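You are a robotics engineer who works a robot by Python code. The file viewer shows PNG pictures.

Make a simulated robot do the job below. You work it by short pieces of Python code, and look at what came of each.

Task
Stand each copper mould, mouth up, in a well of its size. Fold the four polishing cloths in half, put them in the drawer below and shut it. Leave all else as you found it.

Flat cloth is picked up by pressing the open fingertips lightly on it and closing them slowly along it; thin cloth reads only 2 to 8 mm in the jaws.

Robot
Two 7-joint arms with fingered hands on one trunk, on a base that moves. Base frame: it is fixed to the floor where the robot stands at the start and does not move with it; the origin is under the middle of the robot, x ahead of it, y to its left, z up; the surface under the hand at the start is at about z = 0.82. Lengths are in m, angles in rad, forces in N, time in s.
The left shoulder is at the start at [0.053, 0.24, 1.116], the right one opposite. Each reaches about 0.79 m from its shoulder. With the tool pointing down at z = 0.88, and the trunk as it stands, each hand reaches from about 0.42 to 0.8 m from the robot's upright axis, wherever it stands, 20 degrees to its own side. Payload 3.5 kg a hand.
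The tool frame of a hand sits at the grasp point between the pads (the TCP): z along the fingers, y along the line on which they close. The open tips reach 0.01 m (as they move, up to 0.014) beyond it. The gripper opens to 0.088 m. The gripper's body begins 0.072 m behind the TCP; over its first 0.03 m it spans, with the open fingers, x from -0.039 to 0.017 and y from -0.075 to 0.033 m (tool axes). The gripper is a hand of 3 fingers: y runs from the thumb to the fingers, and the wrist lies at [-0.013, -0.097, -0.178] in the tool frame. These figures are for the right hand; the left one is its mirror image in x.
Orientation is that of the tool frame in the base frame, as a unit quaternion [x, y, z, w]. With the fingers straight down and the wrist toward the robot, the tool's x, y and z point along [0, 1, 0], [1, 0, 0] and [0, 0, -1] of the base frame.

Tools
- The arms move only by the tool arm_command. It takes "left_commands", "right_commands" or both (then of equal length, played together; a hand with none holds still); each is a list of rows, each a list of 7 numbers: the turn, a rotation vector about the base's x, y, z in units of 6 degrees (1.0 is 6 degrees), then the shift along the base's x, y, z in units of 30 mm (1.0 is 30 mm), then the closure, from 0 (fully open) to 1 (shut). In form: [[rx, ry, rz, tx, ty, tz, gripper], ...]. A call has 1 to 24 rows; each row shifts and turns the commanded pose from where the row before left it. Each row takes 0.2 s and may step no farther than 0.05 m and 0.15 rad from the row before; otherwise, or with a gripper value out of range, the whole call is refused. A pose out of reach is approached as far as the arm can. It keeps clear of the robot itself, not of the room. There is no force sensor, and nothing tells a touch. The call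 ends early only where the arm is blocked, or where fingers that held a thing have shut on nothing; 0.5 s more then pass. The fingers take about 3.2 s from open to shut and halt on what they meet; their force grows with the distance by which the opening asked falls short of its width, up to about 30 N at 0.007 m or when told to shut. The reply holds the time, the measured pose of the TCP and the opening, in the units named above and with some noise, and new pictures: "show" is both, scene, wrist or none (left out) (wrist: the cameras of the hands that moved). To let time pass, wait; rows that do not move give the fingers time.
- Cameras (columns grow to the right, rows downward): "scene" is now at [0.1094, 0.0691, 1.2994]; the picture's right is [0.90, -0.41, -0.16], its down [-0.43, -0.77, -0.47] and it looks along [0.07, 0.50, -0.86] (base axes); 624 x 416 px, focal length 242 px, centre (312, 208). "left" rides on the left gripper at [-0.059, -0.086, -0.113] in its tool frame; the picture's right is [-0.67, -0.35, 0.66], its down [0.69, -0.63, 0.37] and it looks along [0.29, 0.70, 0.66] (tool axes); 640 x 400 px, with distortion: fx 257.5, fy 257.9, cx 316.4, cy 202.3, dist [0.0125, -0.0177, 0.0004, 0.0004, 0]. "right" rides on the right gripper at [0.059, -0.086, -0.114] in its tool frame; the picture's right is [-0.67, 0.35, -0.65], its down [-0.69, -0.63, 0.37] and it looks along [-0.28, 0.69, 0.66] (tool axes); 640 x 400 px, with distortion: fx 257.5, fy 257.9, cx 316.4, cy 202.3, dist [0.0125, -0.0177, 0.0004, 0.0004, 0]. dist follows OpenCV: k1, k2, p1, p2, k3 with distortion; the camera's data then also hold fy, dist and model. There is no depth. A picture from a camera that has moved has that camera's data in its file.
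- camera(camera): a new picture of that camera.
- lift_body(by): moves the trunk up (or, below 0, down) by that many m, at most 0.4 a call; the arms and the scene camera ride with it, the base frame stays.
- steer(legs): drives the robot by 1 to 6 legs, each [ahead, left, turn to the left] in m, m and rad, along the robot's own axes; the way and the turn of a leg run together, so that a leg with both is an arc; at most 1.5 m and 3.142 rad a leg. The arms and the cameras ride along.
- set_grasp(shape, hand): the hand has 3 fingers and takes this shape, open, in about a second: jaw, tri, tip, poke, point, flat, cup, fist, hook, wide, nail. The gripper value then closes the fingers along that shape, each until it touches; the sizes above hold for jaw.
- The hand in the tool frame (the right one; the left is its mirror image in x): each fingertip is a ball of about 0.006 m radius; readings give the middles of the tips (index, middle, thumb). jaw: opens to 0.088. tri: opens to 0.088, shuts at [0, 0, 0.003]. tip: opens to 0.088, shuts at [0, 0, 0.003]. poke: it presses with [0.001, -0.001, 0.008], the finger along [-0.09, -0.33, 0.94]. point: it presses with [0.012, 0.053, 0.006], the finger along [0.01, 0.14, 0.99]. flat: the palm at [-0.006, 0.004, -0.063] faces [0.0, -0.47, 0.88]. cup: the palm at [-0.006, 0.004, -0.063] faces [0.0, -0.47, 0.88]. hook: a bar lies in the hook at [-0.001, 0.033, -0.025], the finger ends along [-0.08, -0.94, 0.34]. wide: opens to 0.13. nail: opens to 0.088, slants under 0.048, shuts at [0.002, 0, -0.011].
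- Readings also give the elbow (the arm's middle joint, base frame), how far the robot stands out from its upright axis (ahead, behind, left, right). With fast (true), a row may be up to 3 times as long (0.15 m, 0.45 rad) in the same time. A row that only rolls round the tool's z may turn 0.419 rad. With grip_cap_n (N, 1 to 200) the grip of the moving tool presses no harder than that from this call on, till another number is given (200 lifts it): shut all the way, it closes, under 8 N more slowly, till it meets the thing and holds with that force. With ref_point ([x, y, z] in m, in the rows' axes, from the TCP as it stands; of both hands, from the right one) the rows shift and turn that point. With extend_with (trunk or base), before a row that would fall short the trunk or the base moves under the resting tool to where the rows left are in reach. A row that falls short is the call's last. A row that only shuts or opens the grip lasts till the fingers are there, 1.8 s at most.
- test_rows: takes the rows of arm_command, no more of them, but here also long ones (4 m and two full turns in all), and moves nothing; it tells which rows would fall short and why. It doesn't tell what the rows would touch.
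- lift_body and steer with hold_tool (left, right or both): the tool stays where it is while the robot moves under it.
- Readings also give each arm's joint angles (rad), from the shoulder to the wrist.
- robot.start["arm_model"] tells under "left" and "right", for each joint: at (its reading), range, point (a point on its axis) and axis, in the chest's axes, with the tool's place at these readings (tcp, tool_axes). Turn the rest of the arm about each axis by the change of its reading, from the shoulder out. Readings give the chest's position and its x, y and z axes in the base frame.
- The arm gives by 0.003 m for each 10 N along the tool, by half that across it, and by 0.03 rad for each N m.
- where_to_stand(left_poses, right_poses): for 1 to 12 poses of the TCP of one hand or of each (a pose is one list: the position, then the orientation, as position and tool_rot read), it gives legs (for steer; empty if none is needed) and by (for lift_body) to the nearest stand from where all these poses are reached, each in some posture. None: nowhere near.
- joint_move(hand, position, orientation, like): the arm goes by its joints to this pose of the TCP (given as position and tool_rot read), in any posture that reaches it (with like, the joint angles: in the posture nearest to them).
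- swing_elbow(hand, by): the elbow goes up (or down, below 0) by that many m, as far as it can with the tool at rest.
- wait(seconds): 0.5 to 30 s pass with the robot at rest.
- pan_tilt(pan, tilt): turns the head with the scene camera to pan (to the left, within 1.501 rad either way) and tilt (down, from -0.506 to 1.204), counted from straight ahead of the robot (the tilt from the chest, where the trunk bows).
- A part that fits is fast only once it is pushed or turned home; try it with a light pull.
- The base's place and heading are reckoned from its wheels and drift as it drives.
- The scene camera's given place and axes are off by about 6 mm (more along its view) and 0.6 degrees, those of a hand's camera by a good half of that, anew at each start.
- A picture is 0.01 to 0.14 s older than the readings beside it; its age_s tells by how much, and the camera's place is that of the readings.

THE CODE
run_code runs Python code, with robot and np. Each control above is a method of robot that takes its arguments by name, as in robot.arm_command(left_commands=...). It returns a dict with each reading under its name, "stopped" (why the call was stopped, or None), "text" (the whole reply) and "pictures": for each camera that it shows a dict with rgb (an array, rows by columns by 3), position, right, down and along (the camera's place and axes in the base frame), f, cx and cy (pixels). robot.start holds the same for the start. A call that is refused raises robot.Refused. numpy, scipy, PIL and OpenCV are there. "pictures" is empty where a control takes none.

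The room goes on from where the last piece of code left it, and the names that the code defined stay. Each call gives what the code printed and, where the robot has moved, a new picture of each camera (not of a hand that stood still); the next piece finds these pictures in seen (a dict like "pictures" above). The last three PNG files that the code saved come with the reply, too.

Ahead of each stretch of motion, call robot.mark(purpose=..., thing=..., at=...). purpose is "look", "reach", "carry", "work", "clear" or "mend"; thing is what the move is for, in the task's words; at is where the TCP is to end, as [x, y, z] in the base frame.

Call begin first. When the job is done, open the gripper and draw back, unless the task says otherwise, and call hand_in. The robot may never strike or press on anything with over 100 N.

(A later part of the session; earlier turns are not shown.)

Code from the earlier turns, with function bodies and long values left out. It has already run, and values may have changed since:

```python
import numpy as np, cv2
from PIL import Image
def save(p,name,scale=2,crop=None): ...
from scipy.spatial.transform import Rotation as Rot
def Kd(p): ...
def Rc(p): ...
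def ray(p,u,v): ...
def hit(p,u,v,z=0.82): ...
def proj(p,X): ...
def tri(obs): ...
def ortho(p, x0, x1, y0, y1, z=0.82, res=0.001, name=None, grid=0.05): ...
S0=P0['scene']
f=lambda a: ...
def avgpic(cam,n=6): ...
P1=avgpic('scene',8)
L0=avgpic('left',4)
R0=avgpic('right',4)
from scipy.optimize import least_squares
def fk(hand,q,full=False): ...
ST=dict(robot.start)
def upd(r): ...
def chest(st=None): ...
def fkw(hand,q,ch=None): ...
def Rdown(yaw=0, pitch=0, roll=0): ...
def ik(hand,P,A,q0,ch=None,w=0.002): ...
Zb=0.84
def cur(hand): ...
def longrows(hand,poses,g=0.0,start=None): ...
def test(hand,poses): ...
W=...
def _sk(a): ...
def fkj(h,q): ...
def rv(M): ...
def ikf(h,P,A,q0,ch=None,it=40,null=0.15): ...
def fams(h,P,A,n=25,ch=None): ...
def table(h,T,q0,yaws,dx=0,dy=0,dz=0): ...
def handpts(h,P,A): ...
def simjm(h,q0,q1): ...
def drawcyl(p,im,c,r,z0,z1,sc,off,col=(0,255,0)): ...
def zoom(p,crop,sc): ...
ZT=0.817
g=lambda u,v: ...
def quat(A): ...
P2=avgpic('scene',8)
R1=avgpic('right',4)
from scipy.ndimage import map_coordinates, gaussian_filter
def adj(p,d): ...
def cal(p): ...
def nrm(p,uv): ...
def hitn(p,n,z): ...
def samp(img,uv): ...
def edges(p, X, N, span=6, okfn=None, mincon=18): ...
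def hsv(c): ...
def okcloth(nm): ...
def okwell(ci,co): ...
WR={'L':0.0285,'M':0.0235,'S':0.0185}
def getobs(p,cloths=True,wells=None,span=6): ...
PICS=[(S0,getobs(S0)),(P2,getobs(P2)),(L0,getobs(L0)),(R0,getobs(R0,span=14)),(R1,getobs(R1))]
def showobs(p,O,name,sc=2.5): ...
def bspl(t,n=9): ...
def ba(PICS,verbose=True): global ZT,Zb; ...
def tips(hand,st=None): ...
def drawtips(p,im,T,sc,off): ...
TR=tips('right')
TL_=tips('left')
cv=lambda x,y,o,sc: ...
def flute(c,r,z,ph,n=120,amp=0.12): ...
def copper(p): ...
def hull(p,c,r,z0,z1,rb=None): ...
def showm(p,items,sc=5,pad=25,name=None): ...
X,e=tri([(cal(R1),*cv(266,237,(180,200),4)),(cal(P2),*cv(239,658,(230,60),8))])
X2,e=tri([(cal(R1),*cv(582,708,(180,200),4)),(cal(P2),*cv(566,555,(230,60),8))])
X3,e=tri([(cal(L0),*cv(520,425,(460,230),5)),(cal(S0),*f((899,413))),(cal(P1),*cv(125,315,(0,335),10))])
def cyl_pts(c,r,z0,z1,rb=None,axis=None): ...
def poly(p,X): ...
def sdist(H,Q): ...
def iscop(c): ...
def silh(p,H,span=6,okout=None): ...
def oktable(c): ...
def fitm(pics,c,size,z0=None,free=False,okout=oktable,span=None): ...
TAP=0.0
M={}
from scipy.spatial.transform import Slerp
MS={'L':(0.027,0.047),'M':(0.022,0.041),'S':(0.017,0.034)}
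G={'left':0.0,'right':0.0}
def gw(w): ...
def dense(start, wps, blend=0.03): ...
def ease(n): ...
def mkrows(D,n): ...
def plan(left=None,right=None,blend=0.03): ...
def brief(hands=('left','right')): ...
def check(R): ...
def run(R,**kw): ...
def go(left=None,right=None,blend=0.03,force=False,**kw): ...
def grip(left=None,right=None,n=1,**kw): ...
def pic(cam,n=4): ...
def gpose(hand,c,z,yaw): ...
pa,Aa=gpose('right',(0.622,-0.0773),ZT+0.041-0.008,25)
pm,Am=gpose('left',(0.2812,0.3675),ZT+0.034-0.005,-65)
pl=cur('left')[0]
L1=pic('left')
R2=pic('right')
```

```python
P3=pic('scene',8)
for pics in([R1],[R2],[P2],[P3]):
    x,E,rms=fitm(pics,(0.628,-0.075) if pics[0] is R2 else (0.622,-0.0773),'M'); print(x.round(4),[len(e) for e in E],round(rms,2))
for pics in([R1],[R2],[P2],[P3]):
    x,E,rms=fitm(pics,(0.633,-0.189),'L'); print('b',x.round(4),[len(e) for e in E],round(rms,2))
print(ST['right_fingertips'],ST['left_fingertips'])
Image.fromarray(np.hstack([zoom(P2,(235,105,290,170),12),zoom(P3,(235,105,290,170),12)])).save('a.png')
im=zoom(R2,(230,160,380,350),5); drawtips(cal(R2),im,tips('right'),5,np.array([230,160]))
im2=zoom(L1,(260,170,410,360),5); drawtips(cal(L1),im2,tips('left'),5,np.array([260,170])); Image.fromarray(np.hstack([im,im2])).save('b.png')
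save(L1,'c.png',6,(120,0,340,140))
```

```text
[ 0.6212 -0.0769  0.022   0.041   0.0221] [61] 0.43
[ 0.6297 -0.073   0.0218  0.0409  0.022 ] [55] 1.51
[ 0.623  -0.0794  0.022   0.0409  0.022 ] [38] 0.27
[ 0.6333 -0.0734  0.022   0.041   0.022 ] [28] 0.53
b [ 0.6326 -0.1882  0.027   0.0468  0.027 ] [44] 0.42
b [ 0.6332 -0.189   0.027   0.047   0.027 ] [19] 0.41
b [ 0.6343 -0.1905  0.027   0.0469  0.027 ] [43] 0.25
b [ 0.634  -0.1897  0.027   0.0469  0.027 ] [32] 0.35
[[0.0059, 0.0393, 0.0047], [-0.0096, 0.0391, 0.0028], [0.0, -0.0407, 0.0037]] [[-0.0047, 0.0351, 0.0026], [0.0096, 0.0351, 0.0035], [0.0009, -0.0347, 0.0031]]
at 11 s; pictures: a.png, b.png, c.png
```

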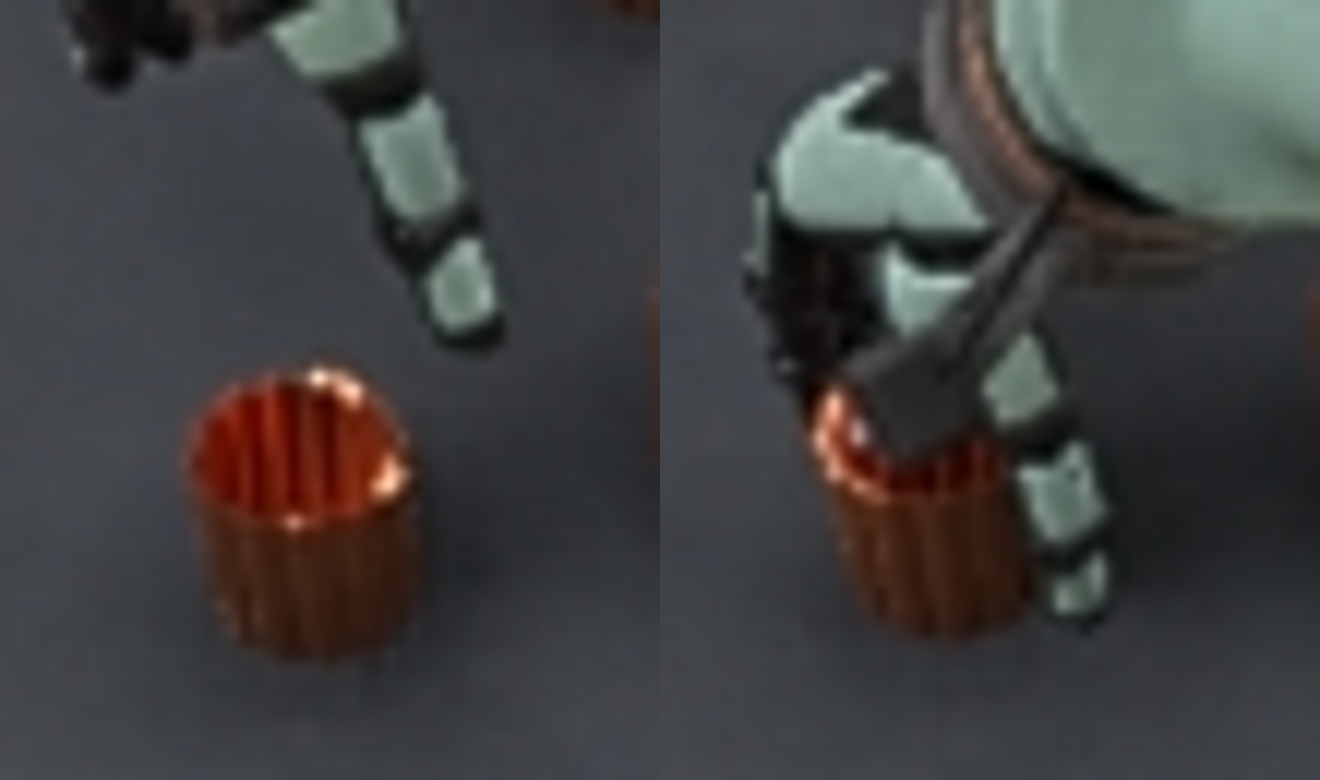

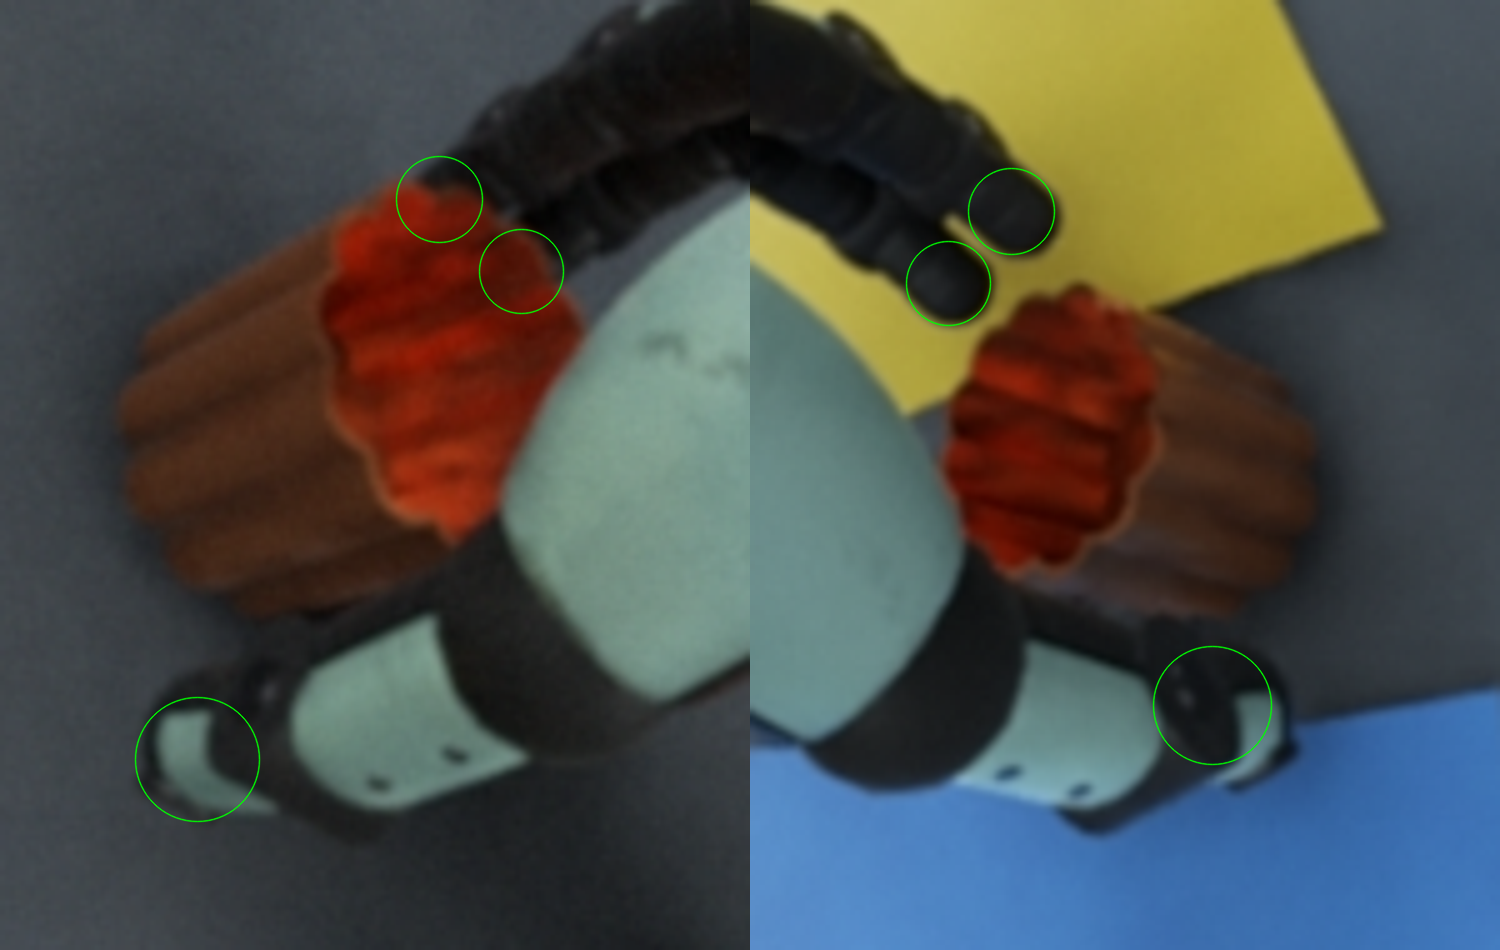

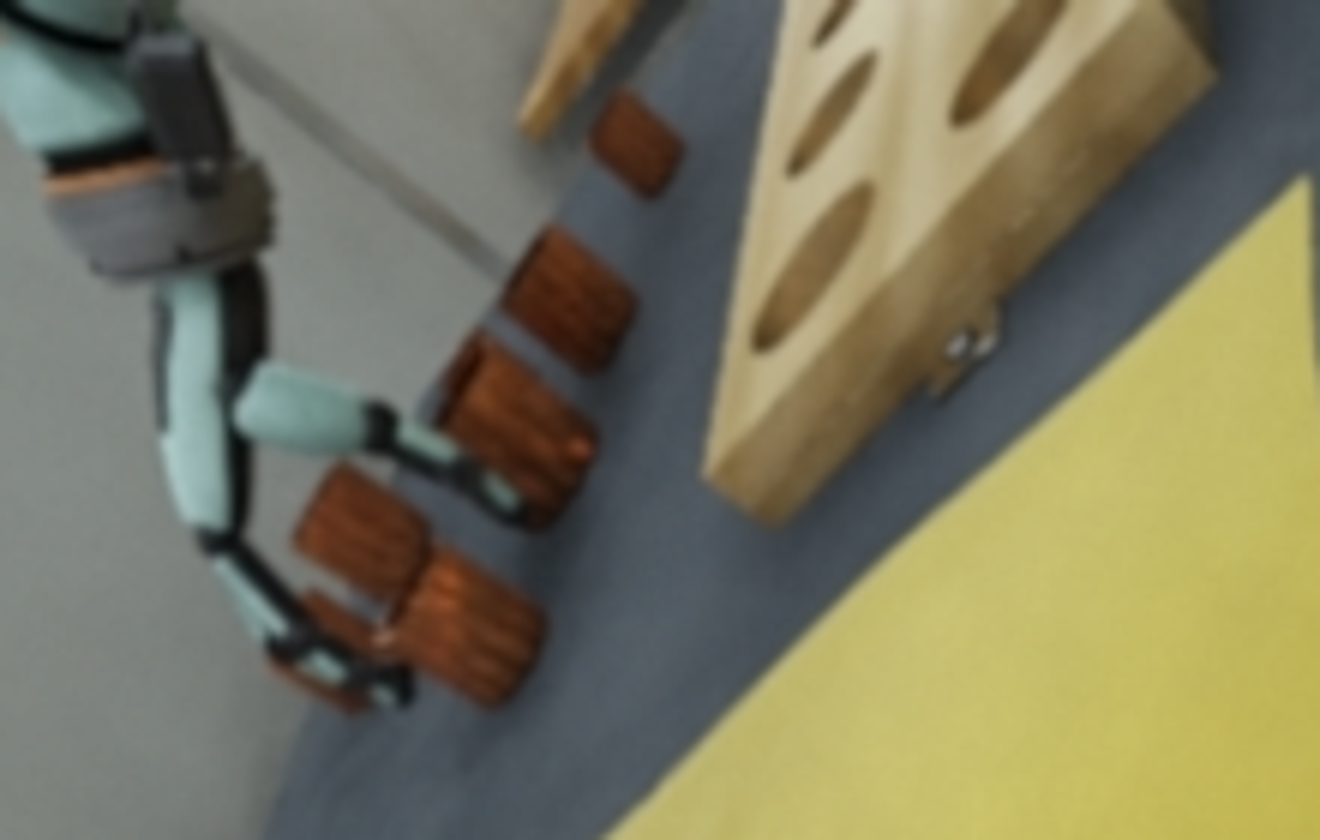

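```python
def fitfull(pics,x0,size,okout=None,sgz=0.01,span=10,sgt=0.1):
    r,h=MS[size]; x=np.array(x0,float); pcs=[cal(p) for p in pics]; xi=x.copy()
    cp=lambda y:cyl_pts(y[:2],r,y[2],y[2]+h,None,y[3:5])
    for it in range(3):
        E=[silh(p,poly(pc,cp(x)),span=(4 if p['cam']=='scene' else span),okout=okout) for p,pc in zip(pics,pcs)]
        def ff(y): return np.concatenate([sdist(poly(pc,cp(y)),e)*0.6 for pc,e in zip(pcs,E) if len(e)]+[[(y[2]-xi[2])/sgz],(y[3:5]-xi[3:5])/sgt])
        so=least_squares(ff,x,x_scale=[1e-3]*3+[.02]*2,jac='3-point',loss='soft_l1',f_scale=0.5); x=so.x
    return x,E,np.sqrt(np.mean(so.fun**2))
def showfit(p,x,size,E=None,sc=5,pad=30):
    r,h=MS[size]; pc=cal(p); X=cyl_pts(x[:2],r,x[2],x[2]+h,None,x[3:5]); uv=proj(pc,X)
    x0,y0=np.maximum(np.nanmin(uv,0)-pad,0).astype(int); x1,y1=np.minimum(np.nanmax(uv,0)+pad,[p['rgb'].shape[1],p['rgb'].shape[0]]).astype(int)
    im=zoom(p,(x0,y0,x1,y1),sc); T=lambda q:(q+.5-[x0,y0])*sc-.5
    for k in(0,64): cv2.polylines(im,[np.round(T(uv[k:k+64])*16).astype(np.int32)],True,(0,255,0),1,cv2.LINE_AA,4)
    if E is not None:
        for q in T(E): cv2.circle(im,(int(q[0]),int(q[1])),2,(255,255,0),-1)
    return im
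def hs(ims,name):
    H=max(i.shape[0] for i in ims); Image.fromarray(np.hstack([np.pad(i,((0,H-i.shape[0]),(0,4),(0,0))) for i in ims])).save(name)
x,E,rms=fitfull([R2,P3],[0.632,-0.073,ZT,0,0],'M',okout=oktable); print(x.round(4),rms)
hs([showfit(R2,x,'M',E[0]),showfit(P3,x,'M',E[1],12,12),showfit(L1,x,'M',None,12,15)],'a.png')
```

```text
[ 0.6285 -0.0733  0.8209 -0.0101  0.1197] 0.9555286514571738
at 11 s; pictures: a.png
```

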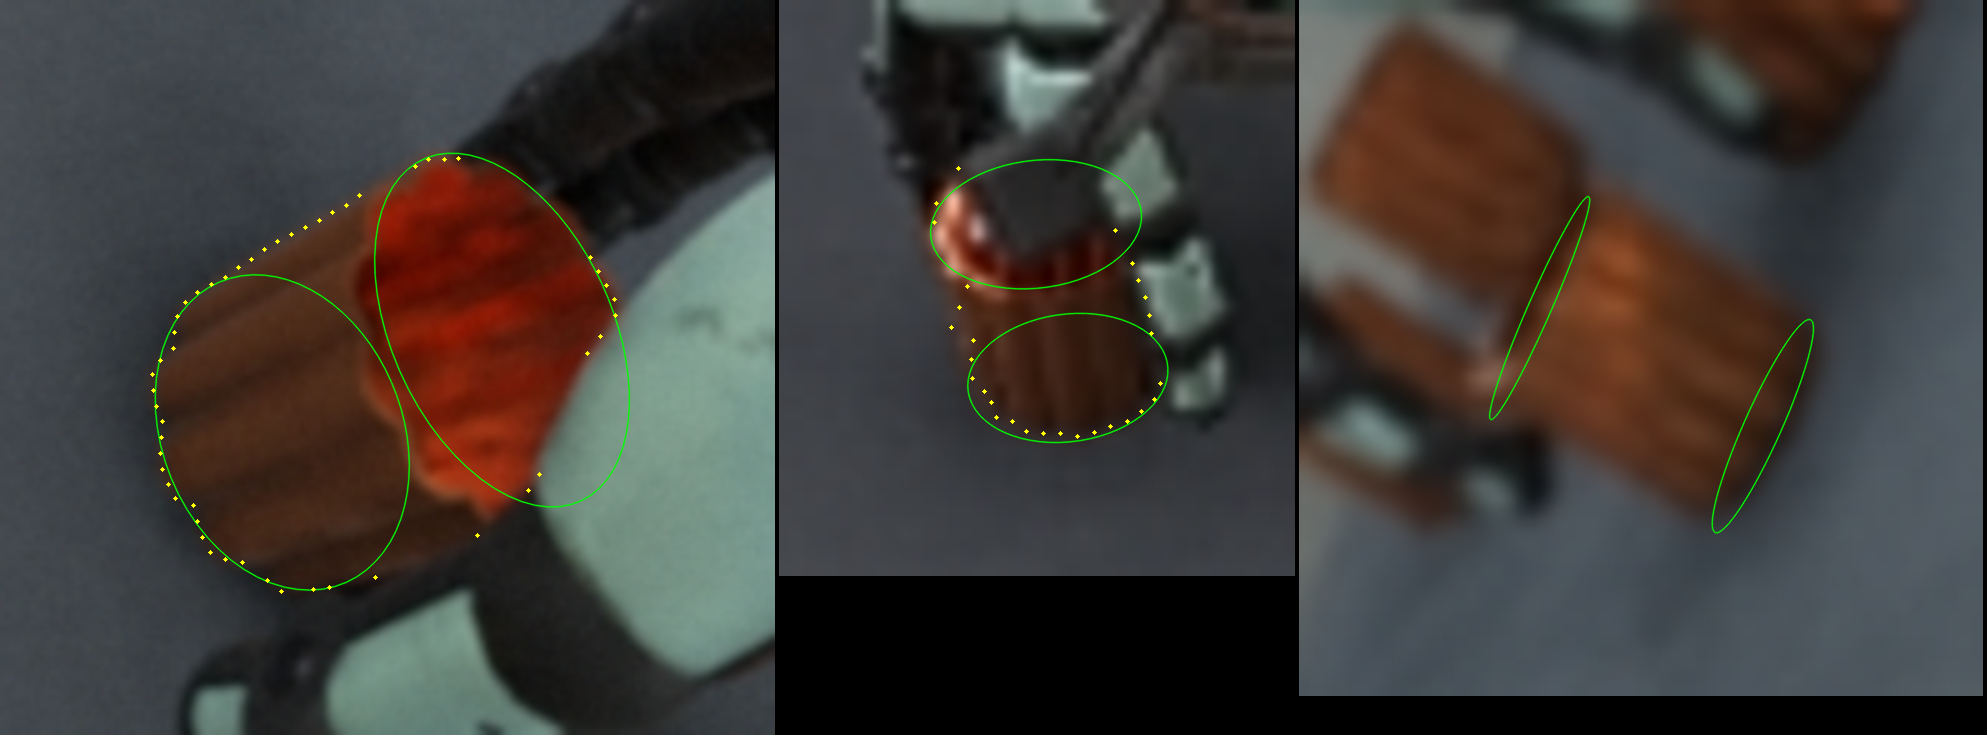

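```python
pa,Aa=gpose('right',(0.631,-0.073),ZT+0.041-0.008,25)
robot.mark(purpose="reach",thing="copper moulds",at=pa.tolist())
go(left=[(pm,Am)],right=[(pa,Aa)])
R3=pic('right'); P3=pic('scene',6)
x,E,rms=fitfull([R3,P3],[0.631,-0.073,ZT,0,0],'M',okout=oktable); print(x.round(4),rms)
hs([showfit(R3,x,'M',E[0]),showfit(P3,x,'M',E[1],12,12)],'a.png')
print(ST['right_fingertips'])
```

```text
1 rows
left [0.2809, 0.3673, 0.8495] yaw -65.2 z [-0.001 -0.004 -1.   ] w 0.0582 q [-0.59  1.25  0.5   2.24  2.16 -1.25 -0.62]
right [0.6301, -0.0724, 0.854] yaw 25.0 z [ 0.     0.004 -1.   ] w 0.0678 q [ 1.2   0.62 -0.88  1.42  1.21 -1.31  0.89]
t 11.4 chest [0.026, 0.0015, 1.1185] [0.178 0.001 0.984] base [0.0004, -0.0017, 0.001]
[ 0.6338 -0.0729  0.8133 -0.0206  0.0216] 1.4238608050801218
[[0.0059, 0.0393, 0.0047], [-0.0096, 0.0391, 0.0028], [0.0, -0.0407, 0.0037]]
at 11 s; pictures: scene, right, a.png
```

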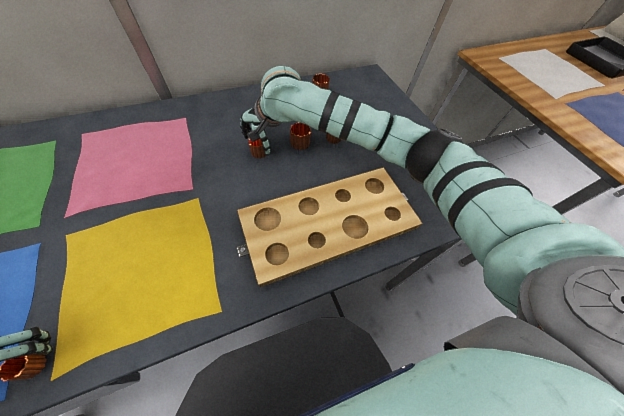

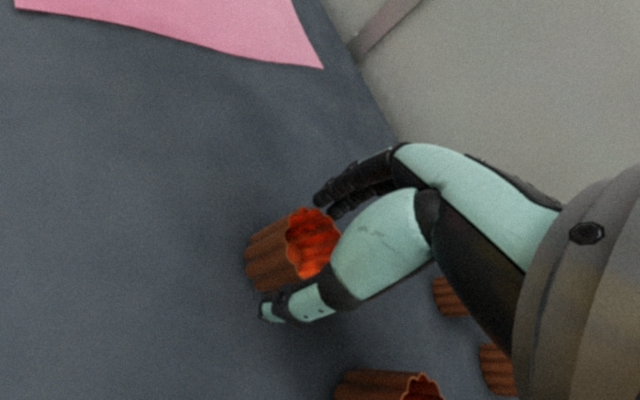

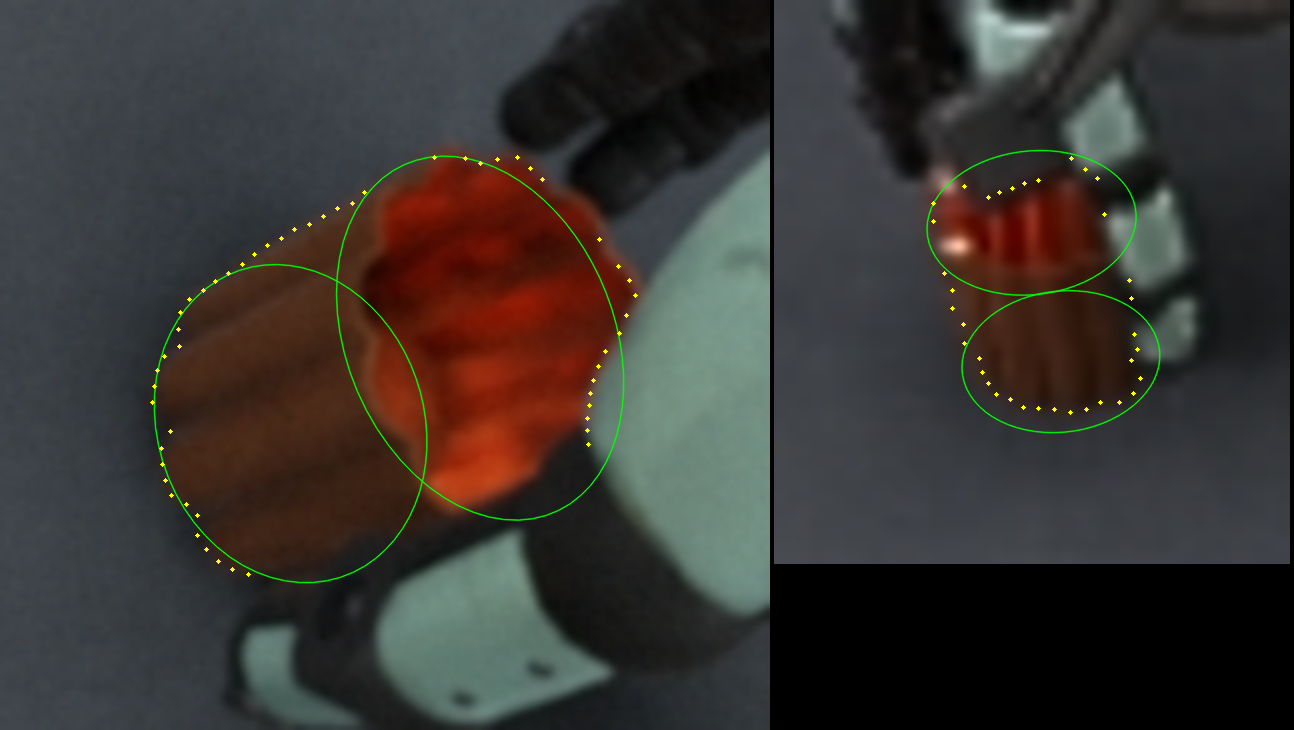

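```python
def handmask(p):
    h=cv2.cvtColor(cv2.GaussianBlur(p['rgb'],(3,3),0),cv2.COLOR_RGB2HSV).astype(int)
    m=((h[...,0]>50)&(h[...,0]<98)&(h[...,1]>25)&(h[...,2]>75)).astype(np.uint8)
    m=cv2.morphologyEx(m,cv2.MORPH_OPEN,np.ones((3,3),np.uint8))
    k=7 if p['cam']=='scene' else 25
    return cv2.dilate(m,cv2.getStructuringElement(cv2.MORPH_ELLIPSE,(k,k)))>0
FA=0.085
def rfl(th,r,ph): return r*(1-FA*(1-np.abs(np.cos(6*(th-ph)))))
def mres(pc,n,y,r,h,top=False):
    Rm=Rot.from_rotvec([y[3],y[4],0]).as_matrix(); o=Rm.T@(np.array(pc['position'])-y[:3]); w=(n@Rc(pc))@Rm
    zs=np.array([h]) if top else np.linspace(0,h,60)
    t=(zs[None]-o[2])/w[:,2:3]; X=o[0]+t*w[:,0:1]; Y=o[1]+t*w[:,1:2]
    return (np.hypot(X,Y)-rfl(np.arctan2(Y,X),r,y[5])).min(1)
def rimedges(p,pc,y,r,h,span=5):
    Rm=Rot.from_rotvec([y[3],y[4],0]).as_matrix(); o=Rm.T@(np.array(pc['position'])-y[:3]); t0=np.arctan2(o[1],o[0]); th=t0+np.linspace(-1.2,1.2,36)
    N=np.c_[np.cos(th),np.sin(th),0*th]; X=(N*(r*0.96-0.001)+[0,0,h])@Rm.T+y[:3]; a=proj(pc,X); cc=proj(pc,Rm@[0,0,h]+y[:3])[0]
    T=np.gradient(a,axis=0); Nn=np.c_[T[:,1],-T[:,0]]; Nn/=np.linalg.norm(Nn,axis=1)[:,None]; Nn*=np.sign(((a-cc)*Nn).sum(1))[:,None]
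    img=p['rgb'].astype(float); s_=np.arange(-span-2,span+2.01,.25); out=[]
    for q,nn in zip(a,Nn):
        c=samp(img,q+s_[:,None]*nn); k_=gaussian_filter((c[:,0]-c[:,1])/(c[:,0]+c[:,1]+15),1.5); gr=np.gradient(k_); k=gr[8:-8].argmin()+8
        if k_[k-8]-k_[k+8]>0.12 and iscop(c[k+8]): out.append(q+nn*s_[k])
    return np.array(out).reshape(-1,2)
def fit2(pics,x0,size,sgz=0.0007,sgt=0.03,span=8,sgr=0.0002,rim=True):
    r,h=MS[size]; x=np.r_[np.array(x0,float)[:5],0,r,h]; xi=x.copy(); pcs=[cal(p) for p in pics]; HM=[handmask(p) for p in pics]
    keep=lambda e,m: e[~m[np.clip(e[:,1].round().astype(int),0,m.shape[0]-1),np.clip(e[:,0].round().astype(int),0,m.shape[1]-1)]] if len(e) else e
    for it in range(2):
        E=[keep(silh(p,poly(pc,cyl_pts(x[:2],x[6],x[2],x[2]+x[7],None,x[3:5])),span=(4 if p['cam']=='scene' else span)),m) for p,pc,m in zip(pics,pcs,HM)]
        E2=[keep(rimedges(p,pc,x,x[6],x[7]),m) if (p['cam']!='scene' and rim) else np.zeros((0,2)) for p,pc,m in zip(pics,pcs,HM)]
        N=[nrm(p,e) if len(e) else None for p,e in zip(pics,E)];N2=[nrm(p,e) if len(e) else None for p,e in zip(pics,E2)]
        wt=[1/(0.0002+np.linalg.norm(np.array(pc['position'])-x[:3])*0.0025) for pc in pcs]
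        def ff(y):
            L=[mres(pc,n,y,y[6],y[7])*w for pc,n,w in zip(pcs,N,wt) if n is not None]+[(mres(pc,n,y,y[6],y[7],True)+0.0009)*w*0.6 for pc,n,w in zip(pcs,N2,wt) if n is not None]
            return np.concatenate(L+[[(y[2]-xi[2])/sgz,(y[6]-r)/sgr,(y[7]-h)/(2*sgr)],(y[3:5]-xi[3:5])/sgt])
        best=None
        for ph in np.arange(4)*np.pi/24:
            y=x.copy();y[5]=ph; so=least_squares(ff,y,x_scale=[1e-3]*3+[.02]*3+[1e-3]*2,diff_step=None,loss='cauchy',f_scale=1.0,max_nfev=25)
            if best is None or so.cost<best.cost: best=so
        x=best.x
    return x,[np.vstack([a,b]) for a,b in zip(E,E2)],np.median(np.abs(best.fun))
def showfit(p,x,size,E=None,sc=5,pad=30,well=None):
    r,h=MS[size]; pc=cal(p); th=np.linspace(0,2*np.pi,145)
    if len(x)>6: r,h=x[6:8]
    rr=rfl(th,r,x[5]) if len(x)>5 else r+0*th; Rm=Rot.from_rotvec([x[3],x[4],0]).as_matrix()
    C=[proj(pc,np.c_[rr*np.cos(th),rr*np.sin(th),0*th+z]@Rm.T+x[:3]) for z in(0,h)]; col=[(0,255,0)]*2
    if well: C.append(proj(pc,np.c_[W[well][0]+WR[well[0]]*np.cos(th),W[well][1]+WR[well[0]]*np.sin(th),0*th+Zb])); col.append((0,120,255))
    uv=np.vstack(C); x0,y0=np.maximum(np.nanmin(uv,0)-pad,0).astype(int); x1,y1=np.minimum(np.nanmax(uv,0)+pad,[p['rgb'].shape[1],p['rgb'].shape[0]]).astype(int)
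    im=zoom(p,(x0,y0,x1,y1),sc); T=lambda q:(q+.5-[x0,y0])*sc-.5
    for c,k in zip(C,col): cv2.polylines(im,[np.round(T(c)*16).astype(np.int32)],True,k,1,cv2.LINE_AA,4)
    if E is not None:
        for q in T(E): cv2.circle(im,(int(q[0]),int(q[1])),2,(255,255,0),-1)
    return im
xa,E,rms=fit2([R3],[0.632,-0.073,ZT,0,0],'M'); print('a before',xa.round(4),rms)
L2=pic('left'); xm,E2,rms=fit2([L2],[0.281,0.3675,ZT,0,0],'S'); print('m before',xm.round(4),rms)
grip(left=1,right=1,grip_cap_n=10)
R4=pic('right');L3=pic('left')
xa,E,rms=fit2([R4],[0.631,-0.073,ZT,0,0],'M'); print('a',xa.round(4),rms)
xm,E2,rms=fit2([L3],[0.281,0.3675,ZT,0,0],'S'); print('m',xm.round(4),rms)
hs([showfit(R4,xa,'M',E[0],6),showfit(L3,xm,'S',E2[0],6)],'a.png'); brief()
```

```text
a before [ 0.6289 -0.0725  0.8216  0.0237  0.0133  0.4009  0.0221  0.0412] 0.22539695302565557
m before [0.2807 0.366  0.8211 0.0072 0.0112 0.1249 0.0172 0.0329] 0.2358009794867787
left width 0.0267 [[-0.0054, 0.0173, 0.0025], [0.0091, 0.0169, 0.0031], [0.0005, -0.0222, 0.003]]
right width 0.036 [[0.0051, 0.0209, 0.0041], [-0.0092, 0.0213, 0.0036], [0.0004, -0.0298, 0.0017]]
a [ 0.6268 -0.0726  0.8252  0.023   0.     -0.1546  0.022   0.041 ] 0.1954318142248457
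m [ 2.802e-01  3.680e-01  8.210e-01  2.000e-04 -1.180e-02  5.841e-01
  1.700e-02  3.400e-02] 0.2801296849048875
left [0.2805, 0.3672, 0.8499] yaw -65.2 z [-0.001 -0.004 -1.   ] w 0.0267 q [-0.59  1.25  0.5   2.24  2.16 -1.25 -0.62]
right [0.6301, -0.0722, 0.854] yaw 25.0 z [ 0.003  0.005 -1.   ] w 0.036 q [ 1.2   0.62 -0.88  1.42  1.21 -1.31  0.89]
t 14.1 chest [0.0259, 0.0013, 1.1185] [0.178 0.001 0.984] base [0.0004, -0.0017, 0.001]
at 14 s; pictures: scene, right, left, a.png
```

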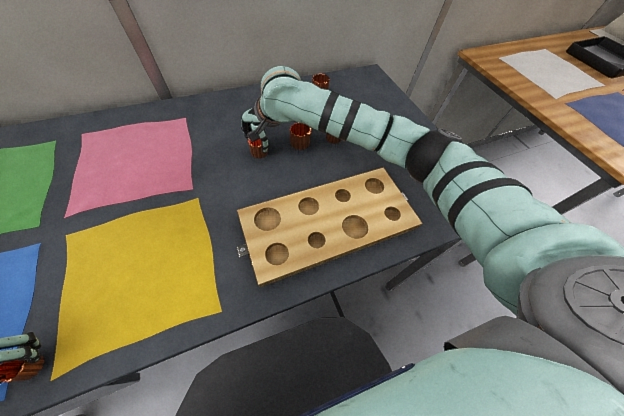

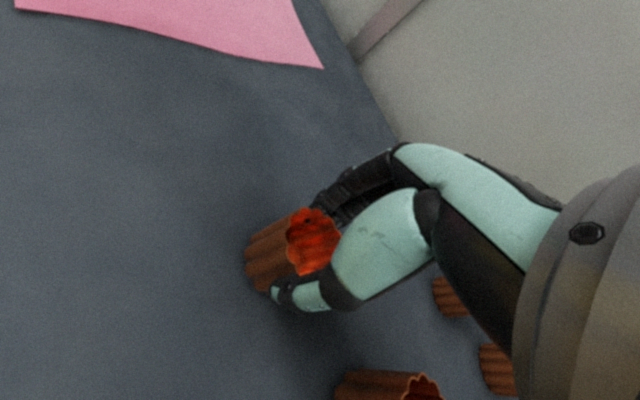

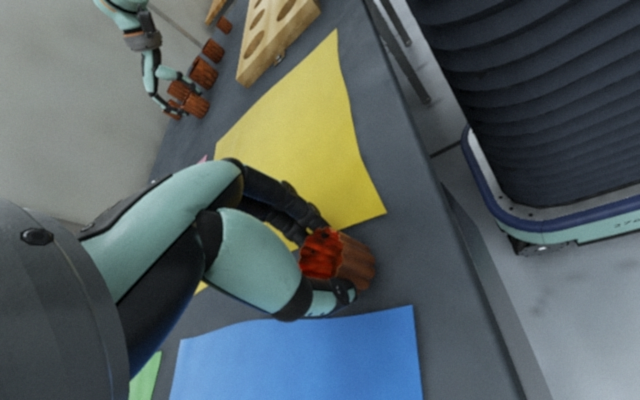

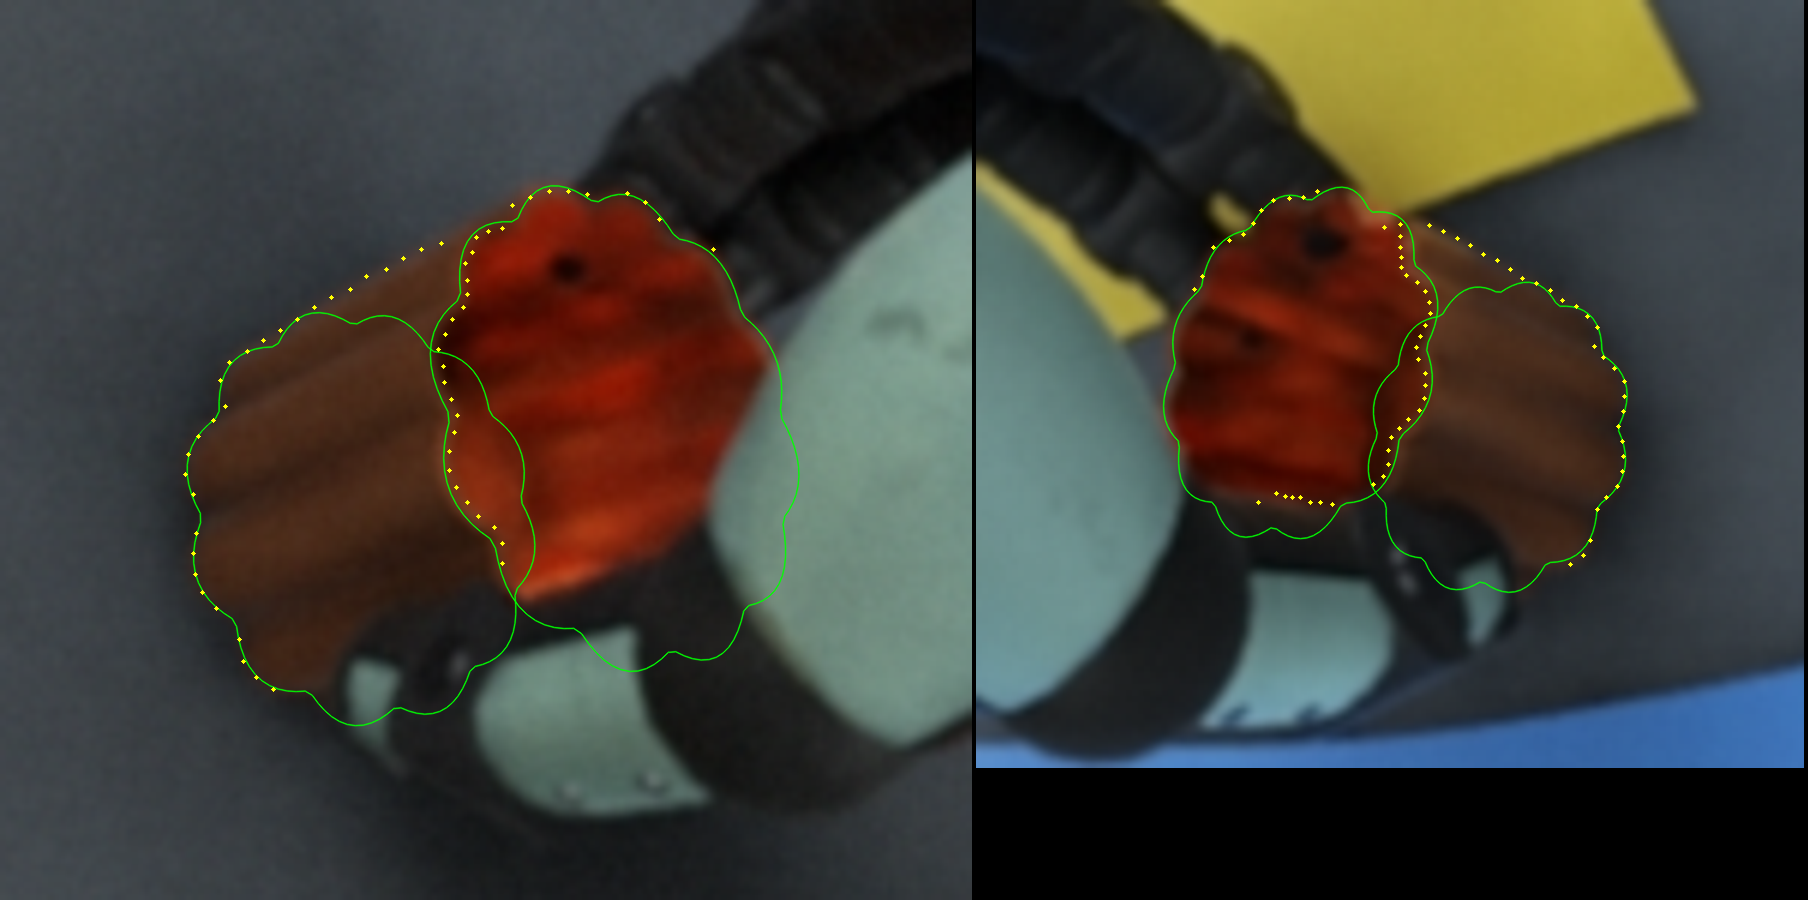

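```python
def rob(r,c=1.2): return np.sign(r)*c*np.sqrt(np.log1p((r/c)**2))
def fit2(pics,x0,size,sgz=0.0007,sgt=0.03,span=8,sgr=0.0002,rim=True):
    r,h=MS[size]; x=np.r_[np.array(x0,float)[:5],0,r,h]; xi=x.copy(); pcs=[cal(p) for p in pics]; HM=[handmask(p) for p in pics]
    keep=lambda e,m: e[~m[np.clip(e[:,1].round().astype(int),0,m.shape[0]-1),np.clip(e[:,0].round().astype(int),0,m.shape[1]-1)]] if len(e) else e
    for it in range(2):
        E=[keep(silh(p,poly(pc,cyl_pts(x[:2],x[6],x[2],x[2]+x[7],None,x[3:5])),span=(4 if p['cam']=='scene' else span)),m) for p,pc,m in zip(pics,pcs,HM)]
        E2=[keep(rimedges(p,pc,x,x[6],x[7]),m) if (p['cam']!='scene' and rim) else np.zeros((0,2)) for p,pc,m in zip(pics,pcs,HM)]
        N=[nrm(p,e) if len(e) else None for p,e in zip(pics,E)];N2=[nrm(p,e) if len(e) else None for p,e in zip(pics,E2)]
        wt=[1/(0.0002+np.linalg.norm(np.array(pc['position'])-x[:3])*0.0025) for pc in pcs]
        def ff(y):
            L=[rob(mres(pc,n,y,y[6],y[7])*w) for pc,n,w in zip(pcs,N,wt) if n is not None]+[rob((mres(pc,n,y,y[6],y[7],True)+0.0009)*w)*0.7 for pc,n,w in zip(pcs,N2,wt) if n is not None]
            return np.concatenate(L+[[(y[2]-xi[2])/sgz,(y[6]-r)/sgr,(y[7]-h)/(2*sgr)],(y[3:5]-xi[3:5])/sgt])
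        best=None
        for ph in np.arange(4)*np.pi/24:
            y=x.copy();y[5]=ph; so=least_squares(ff,y,x_scale=[1e-3]*3+[.02]*3+[1e-3]*2,max_nfev=25)
            if best is None or so.cost<best.cost: best=so
        x=best.x
    return x,[np.vstack([a,b]) for a,b in zip(E,E2)],round(float(np.median(np.abs(best.fun))),2)
np.set_printoptions(suppress=True,precision=4,linewidth=160)
for nm,pp,c,sz in [('R1',[R1],(0.6215,-0.077),'M'),('R3',[R3],(0.629,-0.0725),'M'),('R4',[R4],(0.629,-0.0725),'M'),('b',[R1,R2],(0.633,-0.189),'L'),('L2',[L2],(0.281,0.367),'S'),('L3',[L3],(0.281,0.367),'S')]:
    x,E,rms=fit2(pp,[*c,ZT,0,0],sz,sgz=0.0002,sgt=0.003,sgr=0.002); print(nm,x,rms)
xa,E,rms=fit2([R4],[0.629,-0.0725,ZT,0,0],'M',sgz=0.0003,sgr=0.0006); xm,E,rms=fit2([L3],[0.281,0.367,ZT,0,0],'S',sgz=0.0003,sgr=0.0006)
def inhand(hand,x):
    P,A=cur(hand); return A.T@(x[:3]-P),A.T@Rot.from_rotvec([x[3],x[4],0]).apply([0,0,1.])
HO={'right':inhand('right',xa),'left':inhand('left',xm)}; print(xa,xm,HO)
def over(hand,well,dz,yaw):
    A=Rdown(yaw); return np.array([*W[well],Zb+dz])-A@HO[hand][0],A
ph,Ah=over('right','M3',0.008,85)
p0=cur('right')[0]
robot.mark(purpose="carry",thing="copper mould",at=(ph-[0,0,0.022]).tolist())
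go(right=[(p0+[0,0,0.055],None,None,0.03),(ph+[0,0,0.025],Ah),(ph,None,None,0.02)])
R5=pic('right');P4=pic('scene',6)
```

```text
R1 [ 0.6213 -0.0769  0.821   0.0015  0.0012 -0.13    0.0225  0.0418] 0.33
R3 [ 0.6291 -0.0729  0.821   0.0025  0.0005 -0.1183  0.022   0.0424] 0.45
R4 [ 0.6297 -0.0733  0.821   0.0024  0.0003  0.3696  0.0226  0.0426] 0.35
b [ 0.6322 -0.1876  0.8211  0.0029 -0.0002  0.2646  0.0263  0.0486] 0.51
L2 [0.2808 0.3659 0.821  0.0006 0.001  0.1227 0.0172 0.0332] 0.26
L3 [ 0.2803  0.368   0.821   0.0003 -0.0004  0.0631  0.0172  0.0336] 0.28
[ 0.6298 -0.073   0.821   0.0234  0.005  -0.1536  0.0228  0.042 ] [ 0.2802  0.368   0.821  -0.0015 -0.0079  0.0537  0.0171  0.034 ] {'right': (array([-0.0007, -0.0008,  0.033 ]), array([-0.0201, -0.0003, -0.9998])), 'left': (array([ 0.0002, -0.0009,  0.0289]), array([-0.0094, -0.0012, -1.    ]))}
13 rows
right [0.332, -0.0419, 0.8849] yaw 85.0 z [ 0.006 -0.    -1.   ] w 0.0356 q [ 0.99  0.89 -0.88  2.37  1.62 -1.4   0.44]
t 17.1 chest [0.0252, 0.0009, 1.1186] [0.177 0.001 0.984] base [0.0004, -0.0017, 0.001]
at 17 s; pictures: scene, right
```

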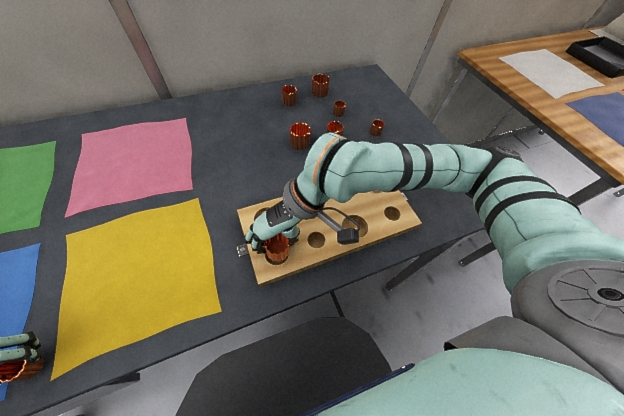

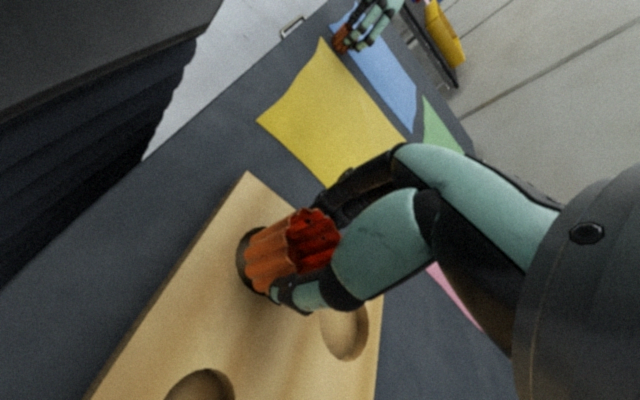

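```python
def iscop(c): return c[0]>c[1]*1.5+2 and c[0]>c[2]*1.7+2
def okwell(ci,co):
    a=hsv(ci);b=hsv(co); return 12<b[0]<28 and 12<=a[0]<32 and b[2]>a[2]+12 and b[1]>50 and not iscop(ci) and not iscop(co) and a[1]>45
PICS=[(p,getobs(p,span=(4 if p['cam']=='scene' else 9))) for p in (S0,P2,P4,L0,R0,R1,R2,L2,R5)]
for p,O in PICS[-3:]: print(p['cam'],[(o[1],len(o[2])) for o in O])
ba(PICS)
showobs(*PICS[-1],'b.png',2)
def heldx(hand):
    P,A=cur(hand); ax=A@HO[hand][1]; return np.r_[P+A@HO[hand][0],-ax[1],ax[0]]
MS['M']=(0.0224,0.042);MS['S']=(0.0172,0.034);MS['L']=(0.0272,0.048)
x0=heldx('right'); print(x0)
x,E,rms=fit2([R5,P4],x0,'M',sgz=0.001); print(x,rms,'err',(x[:2]-W['M3'])*1e3,'height',x[2]-Zb)
x1,E1,rms=fit2([R5],x0,'M',sgz=0.0003); print(x1,rms,'err',(x1[:2]-W['M3'])*1e3,'height',x1[2]-Zb)
hs([showfit(R5,x,'M',E[0],6,20,'M3'),showfit(P4,x,'M',E[1],16,10,'M3')],'a.png')
save(R5,'c.png',8,(300,280,400,400))
```

```text
right [(('pink', 1), 29), (('pink', 2), 10)]
left [(('yellow', 0), 30), (('yellow', 1), 30), (('blue', 1), 17), ('L1', 24), ('M1', 18), ('M3', 17)]
right [(('yellow', 0), 30), (('yellow', 1), 11), (('yellow', 3), 21), (('blue', 1), 7), (('blue', 2), 27), (('blue', 3), 22), (('green', 0), 11), (('green', 3), 25), ('L1', 23), ('M3', 16), ('S2', 13)]
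rms 0.37
scene [-0.8  2.8 -2.8  5.9  3.8  3.2] [0.5 0.8 0.8 1.4 1.1 1.2]
left [ 0.2 -3.6 -0.3 -4.6 -2.2 -3.4] [0.7 0.8 0.8 1.9 1.6 1.7]
right [ 1.2  3.3  1.   2.1 -0.2  2.8] [0.5 0.5 0.7 1.6 1.4 1.4]
ZT,Zb 0.8213 0.845 [0.7 0.8] {'L': np.float64(0.0284), 'M': np.float64(0.0234), 'S': np.float64(0.0182)}
{'L1': [0.4136, -0.044], 'M1': [0.4177, -0.1387], 'S1': [0.4213, -0.2236], 'M2': [0.4247, -0.3082], 'M3': [0.3315, -0.0425], 'S2': [0.335, -0.1271], 'L2': [0.3387, -0.2169], 'S3': [0.3427, -0.3116]} [0.5 0.4 0.7 0.6 0.8 0.7 0.8 0.9 0.5 0.4 0.5 0.4 0.6 0.6 0.7 0.8]
[ 0.3328 -0.0427  0.8519  0.0018  0.014 ]
[ 0.3328 -0.0453  0.8537 -0.0046  0.0106  0.3318  0.0227  0.0424] 0.54 err [ 1.3204 -2.8769] height 0.008763203876466785
[ 0.3333 -0.0445  0.8521 -0.0095  0.0122  0.3326  0.0227  0.0425] 0.34 err [ 1.8341 -2.0483] height 0.0071558366455956035
at 17 s; pictures: b.png, a.png, c.png
```

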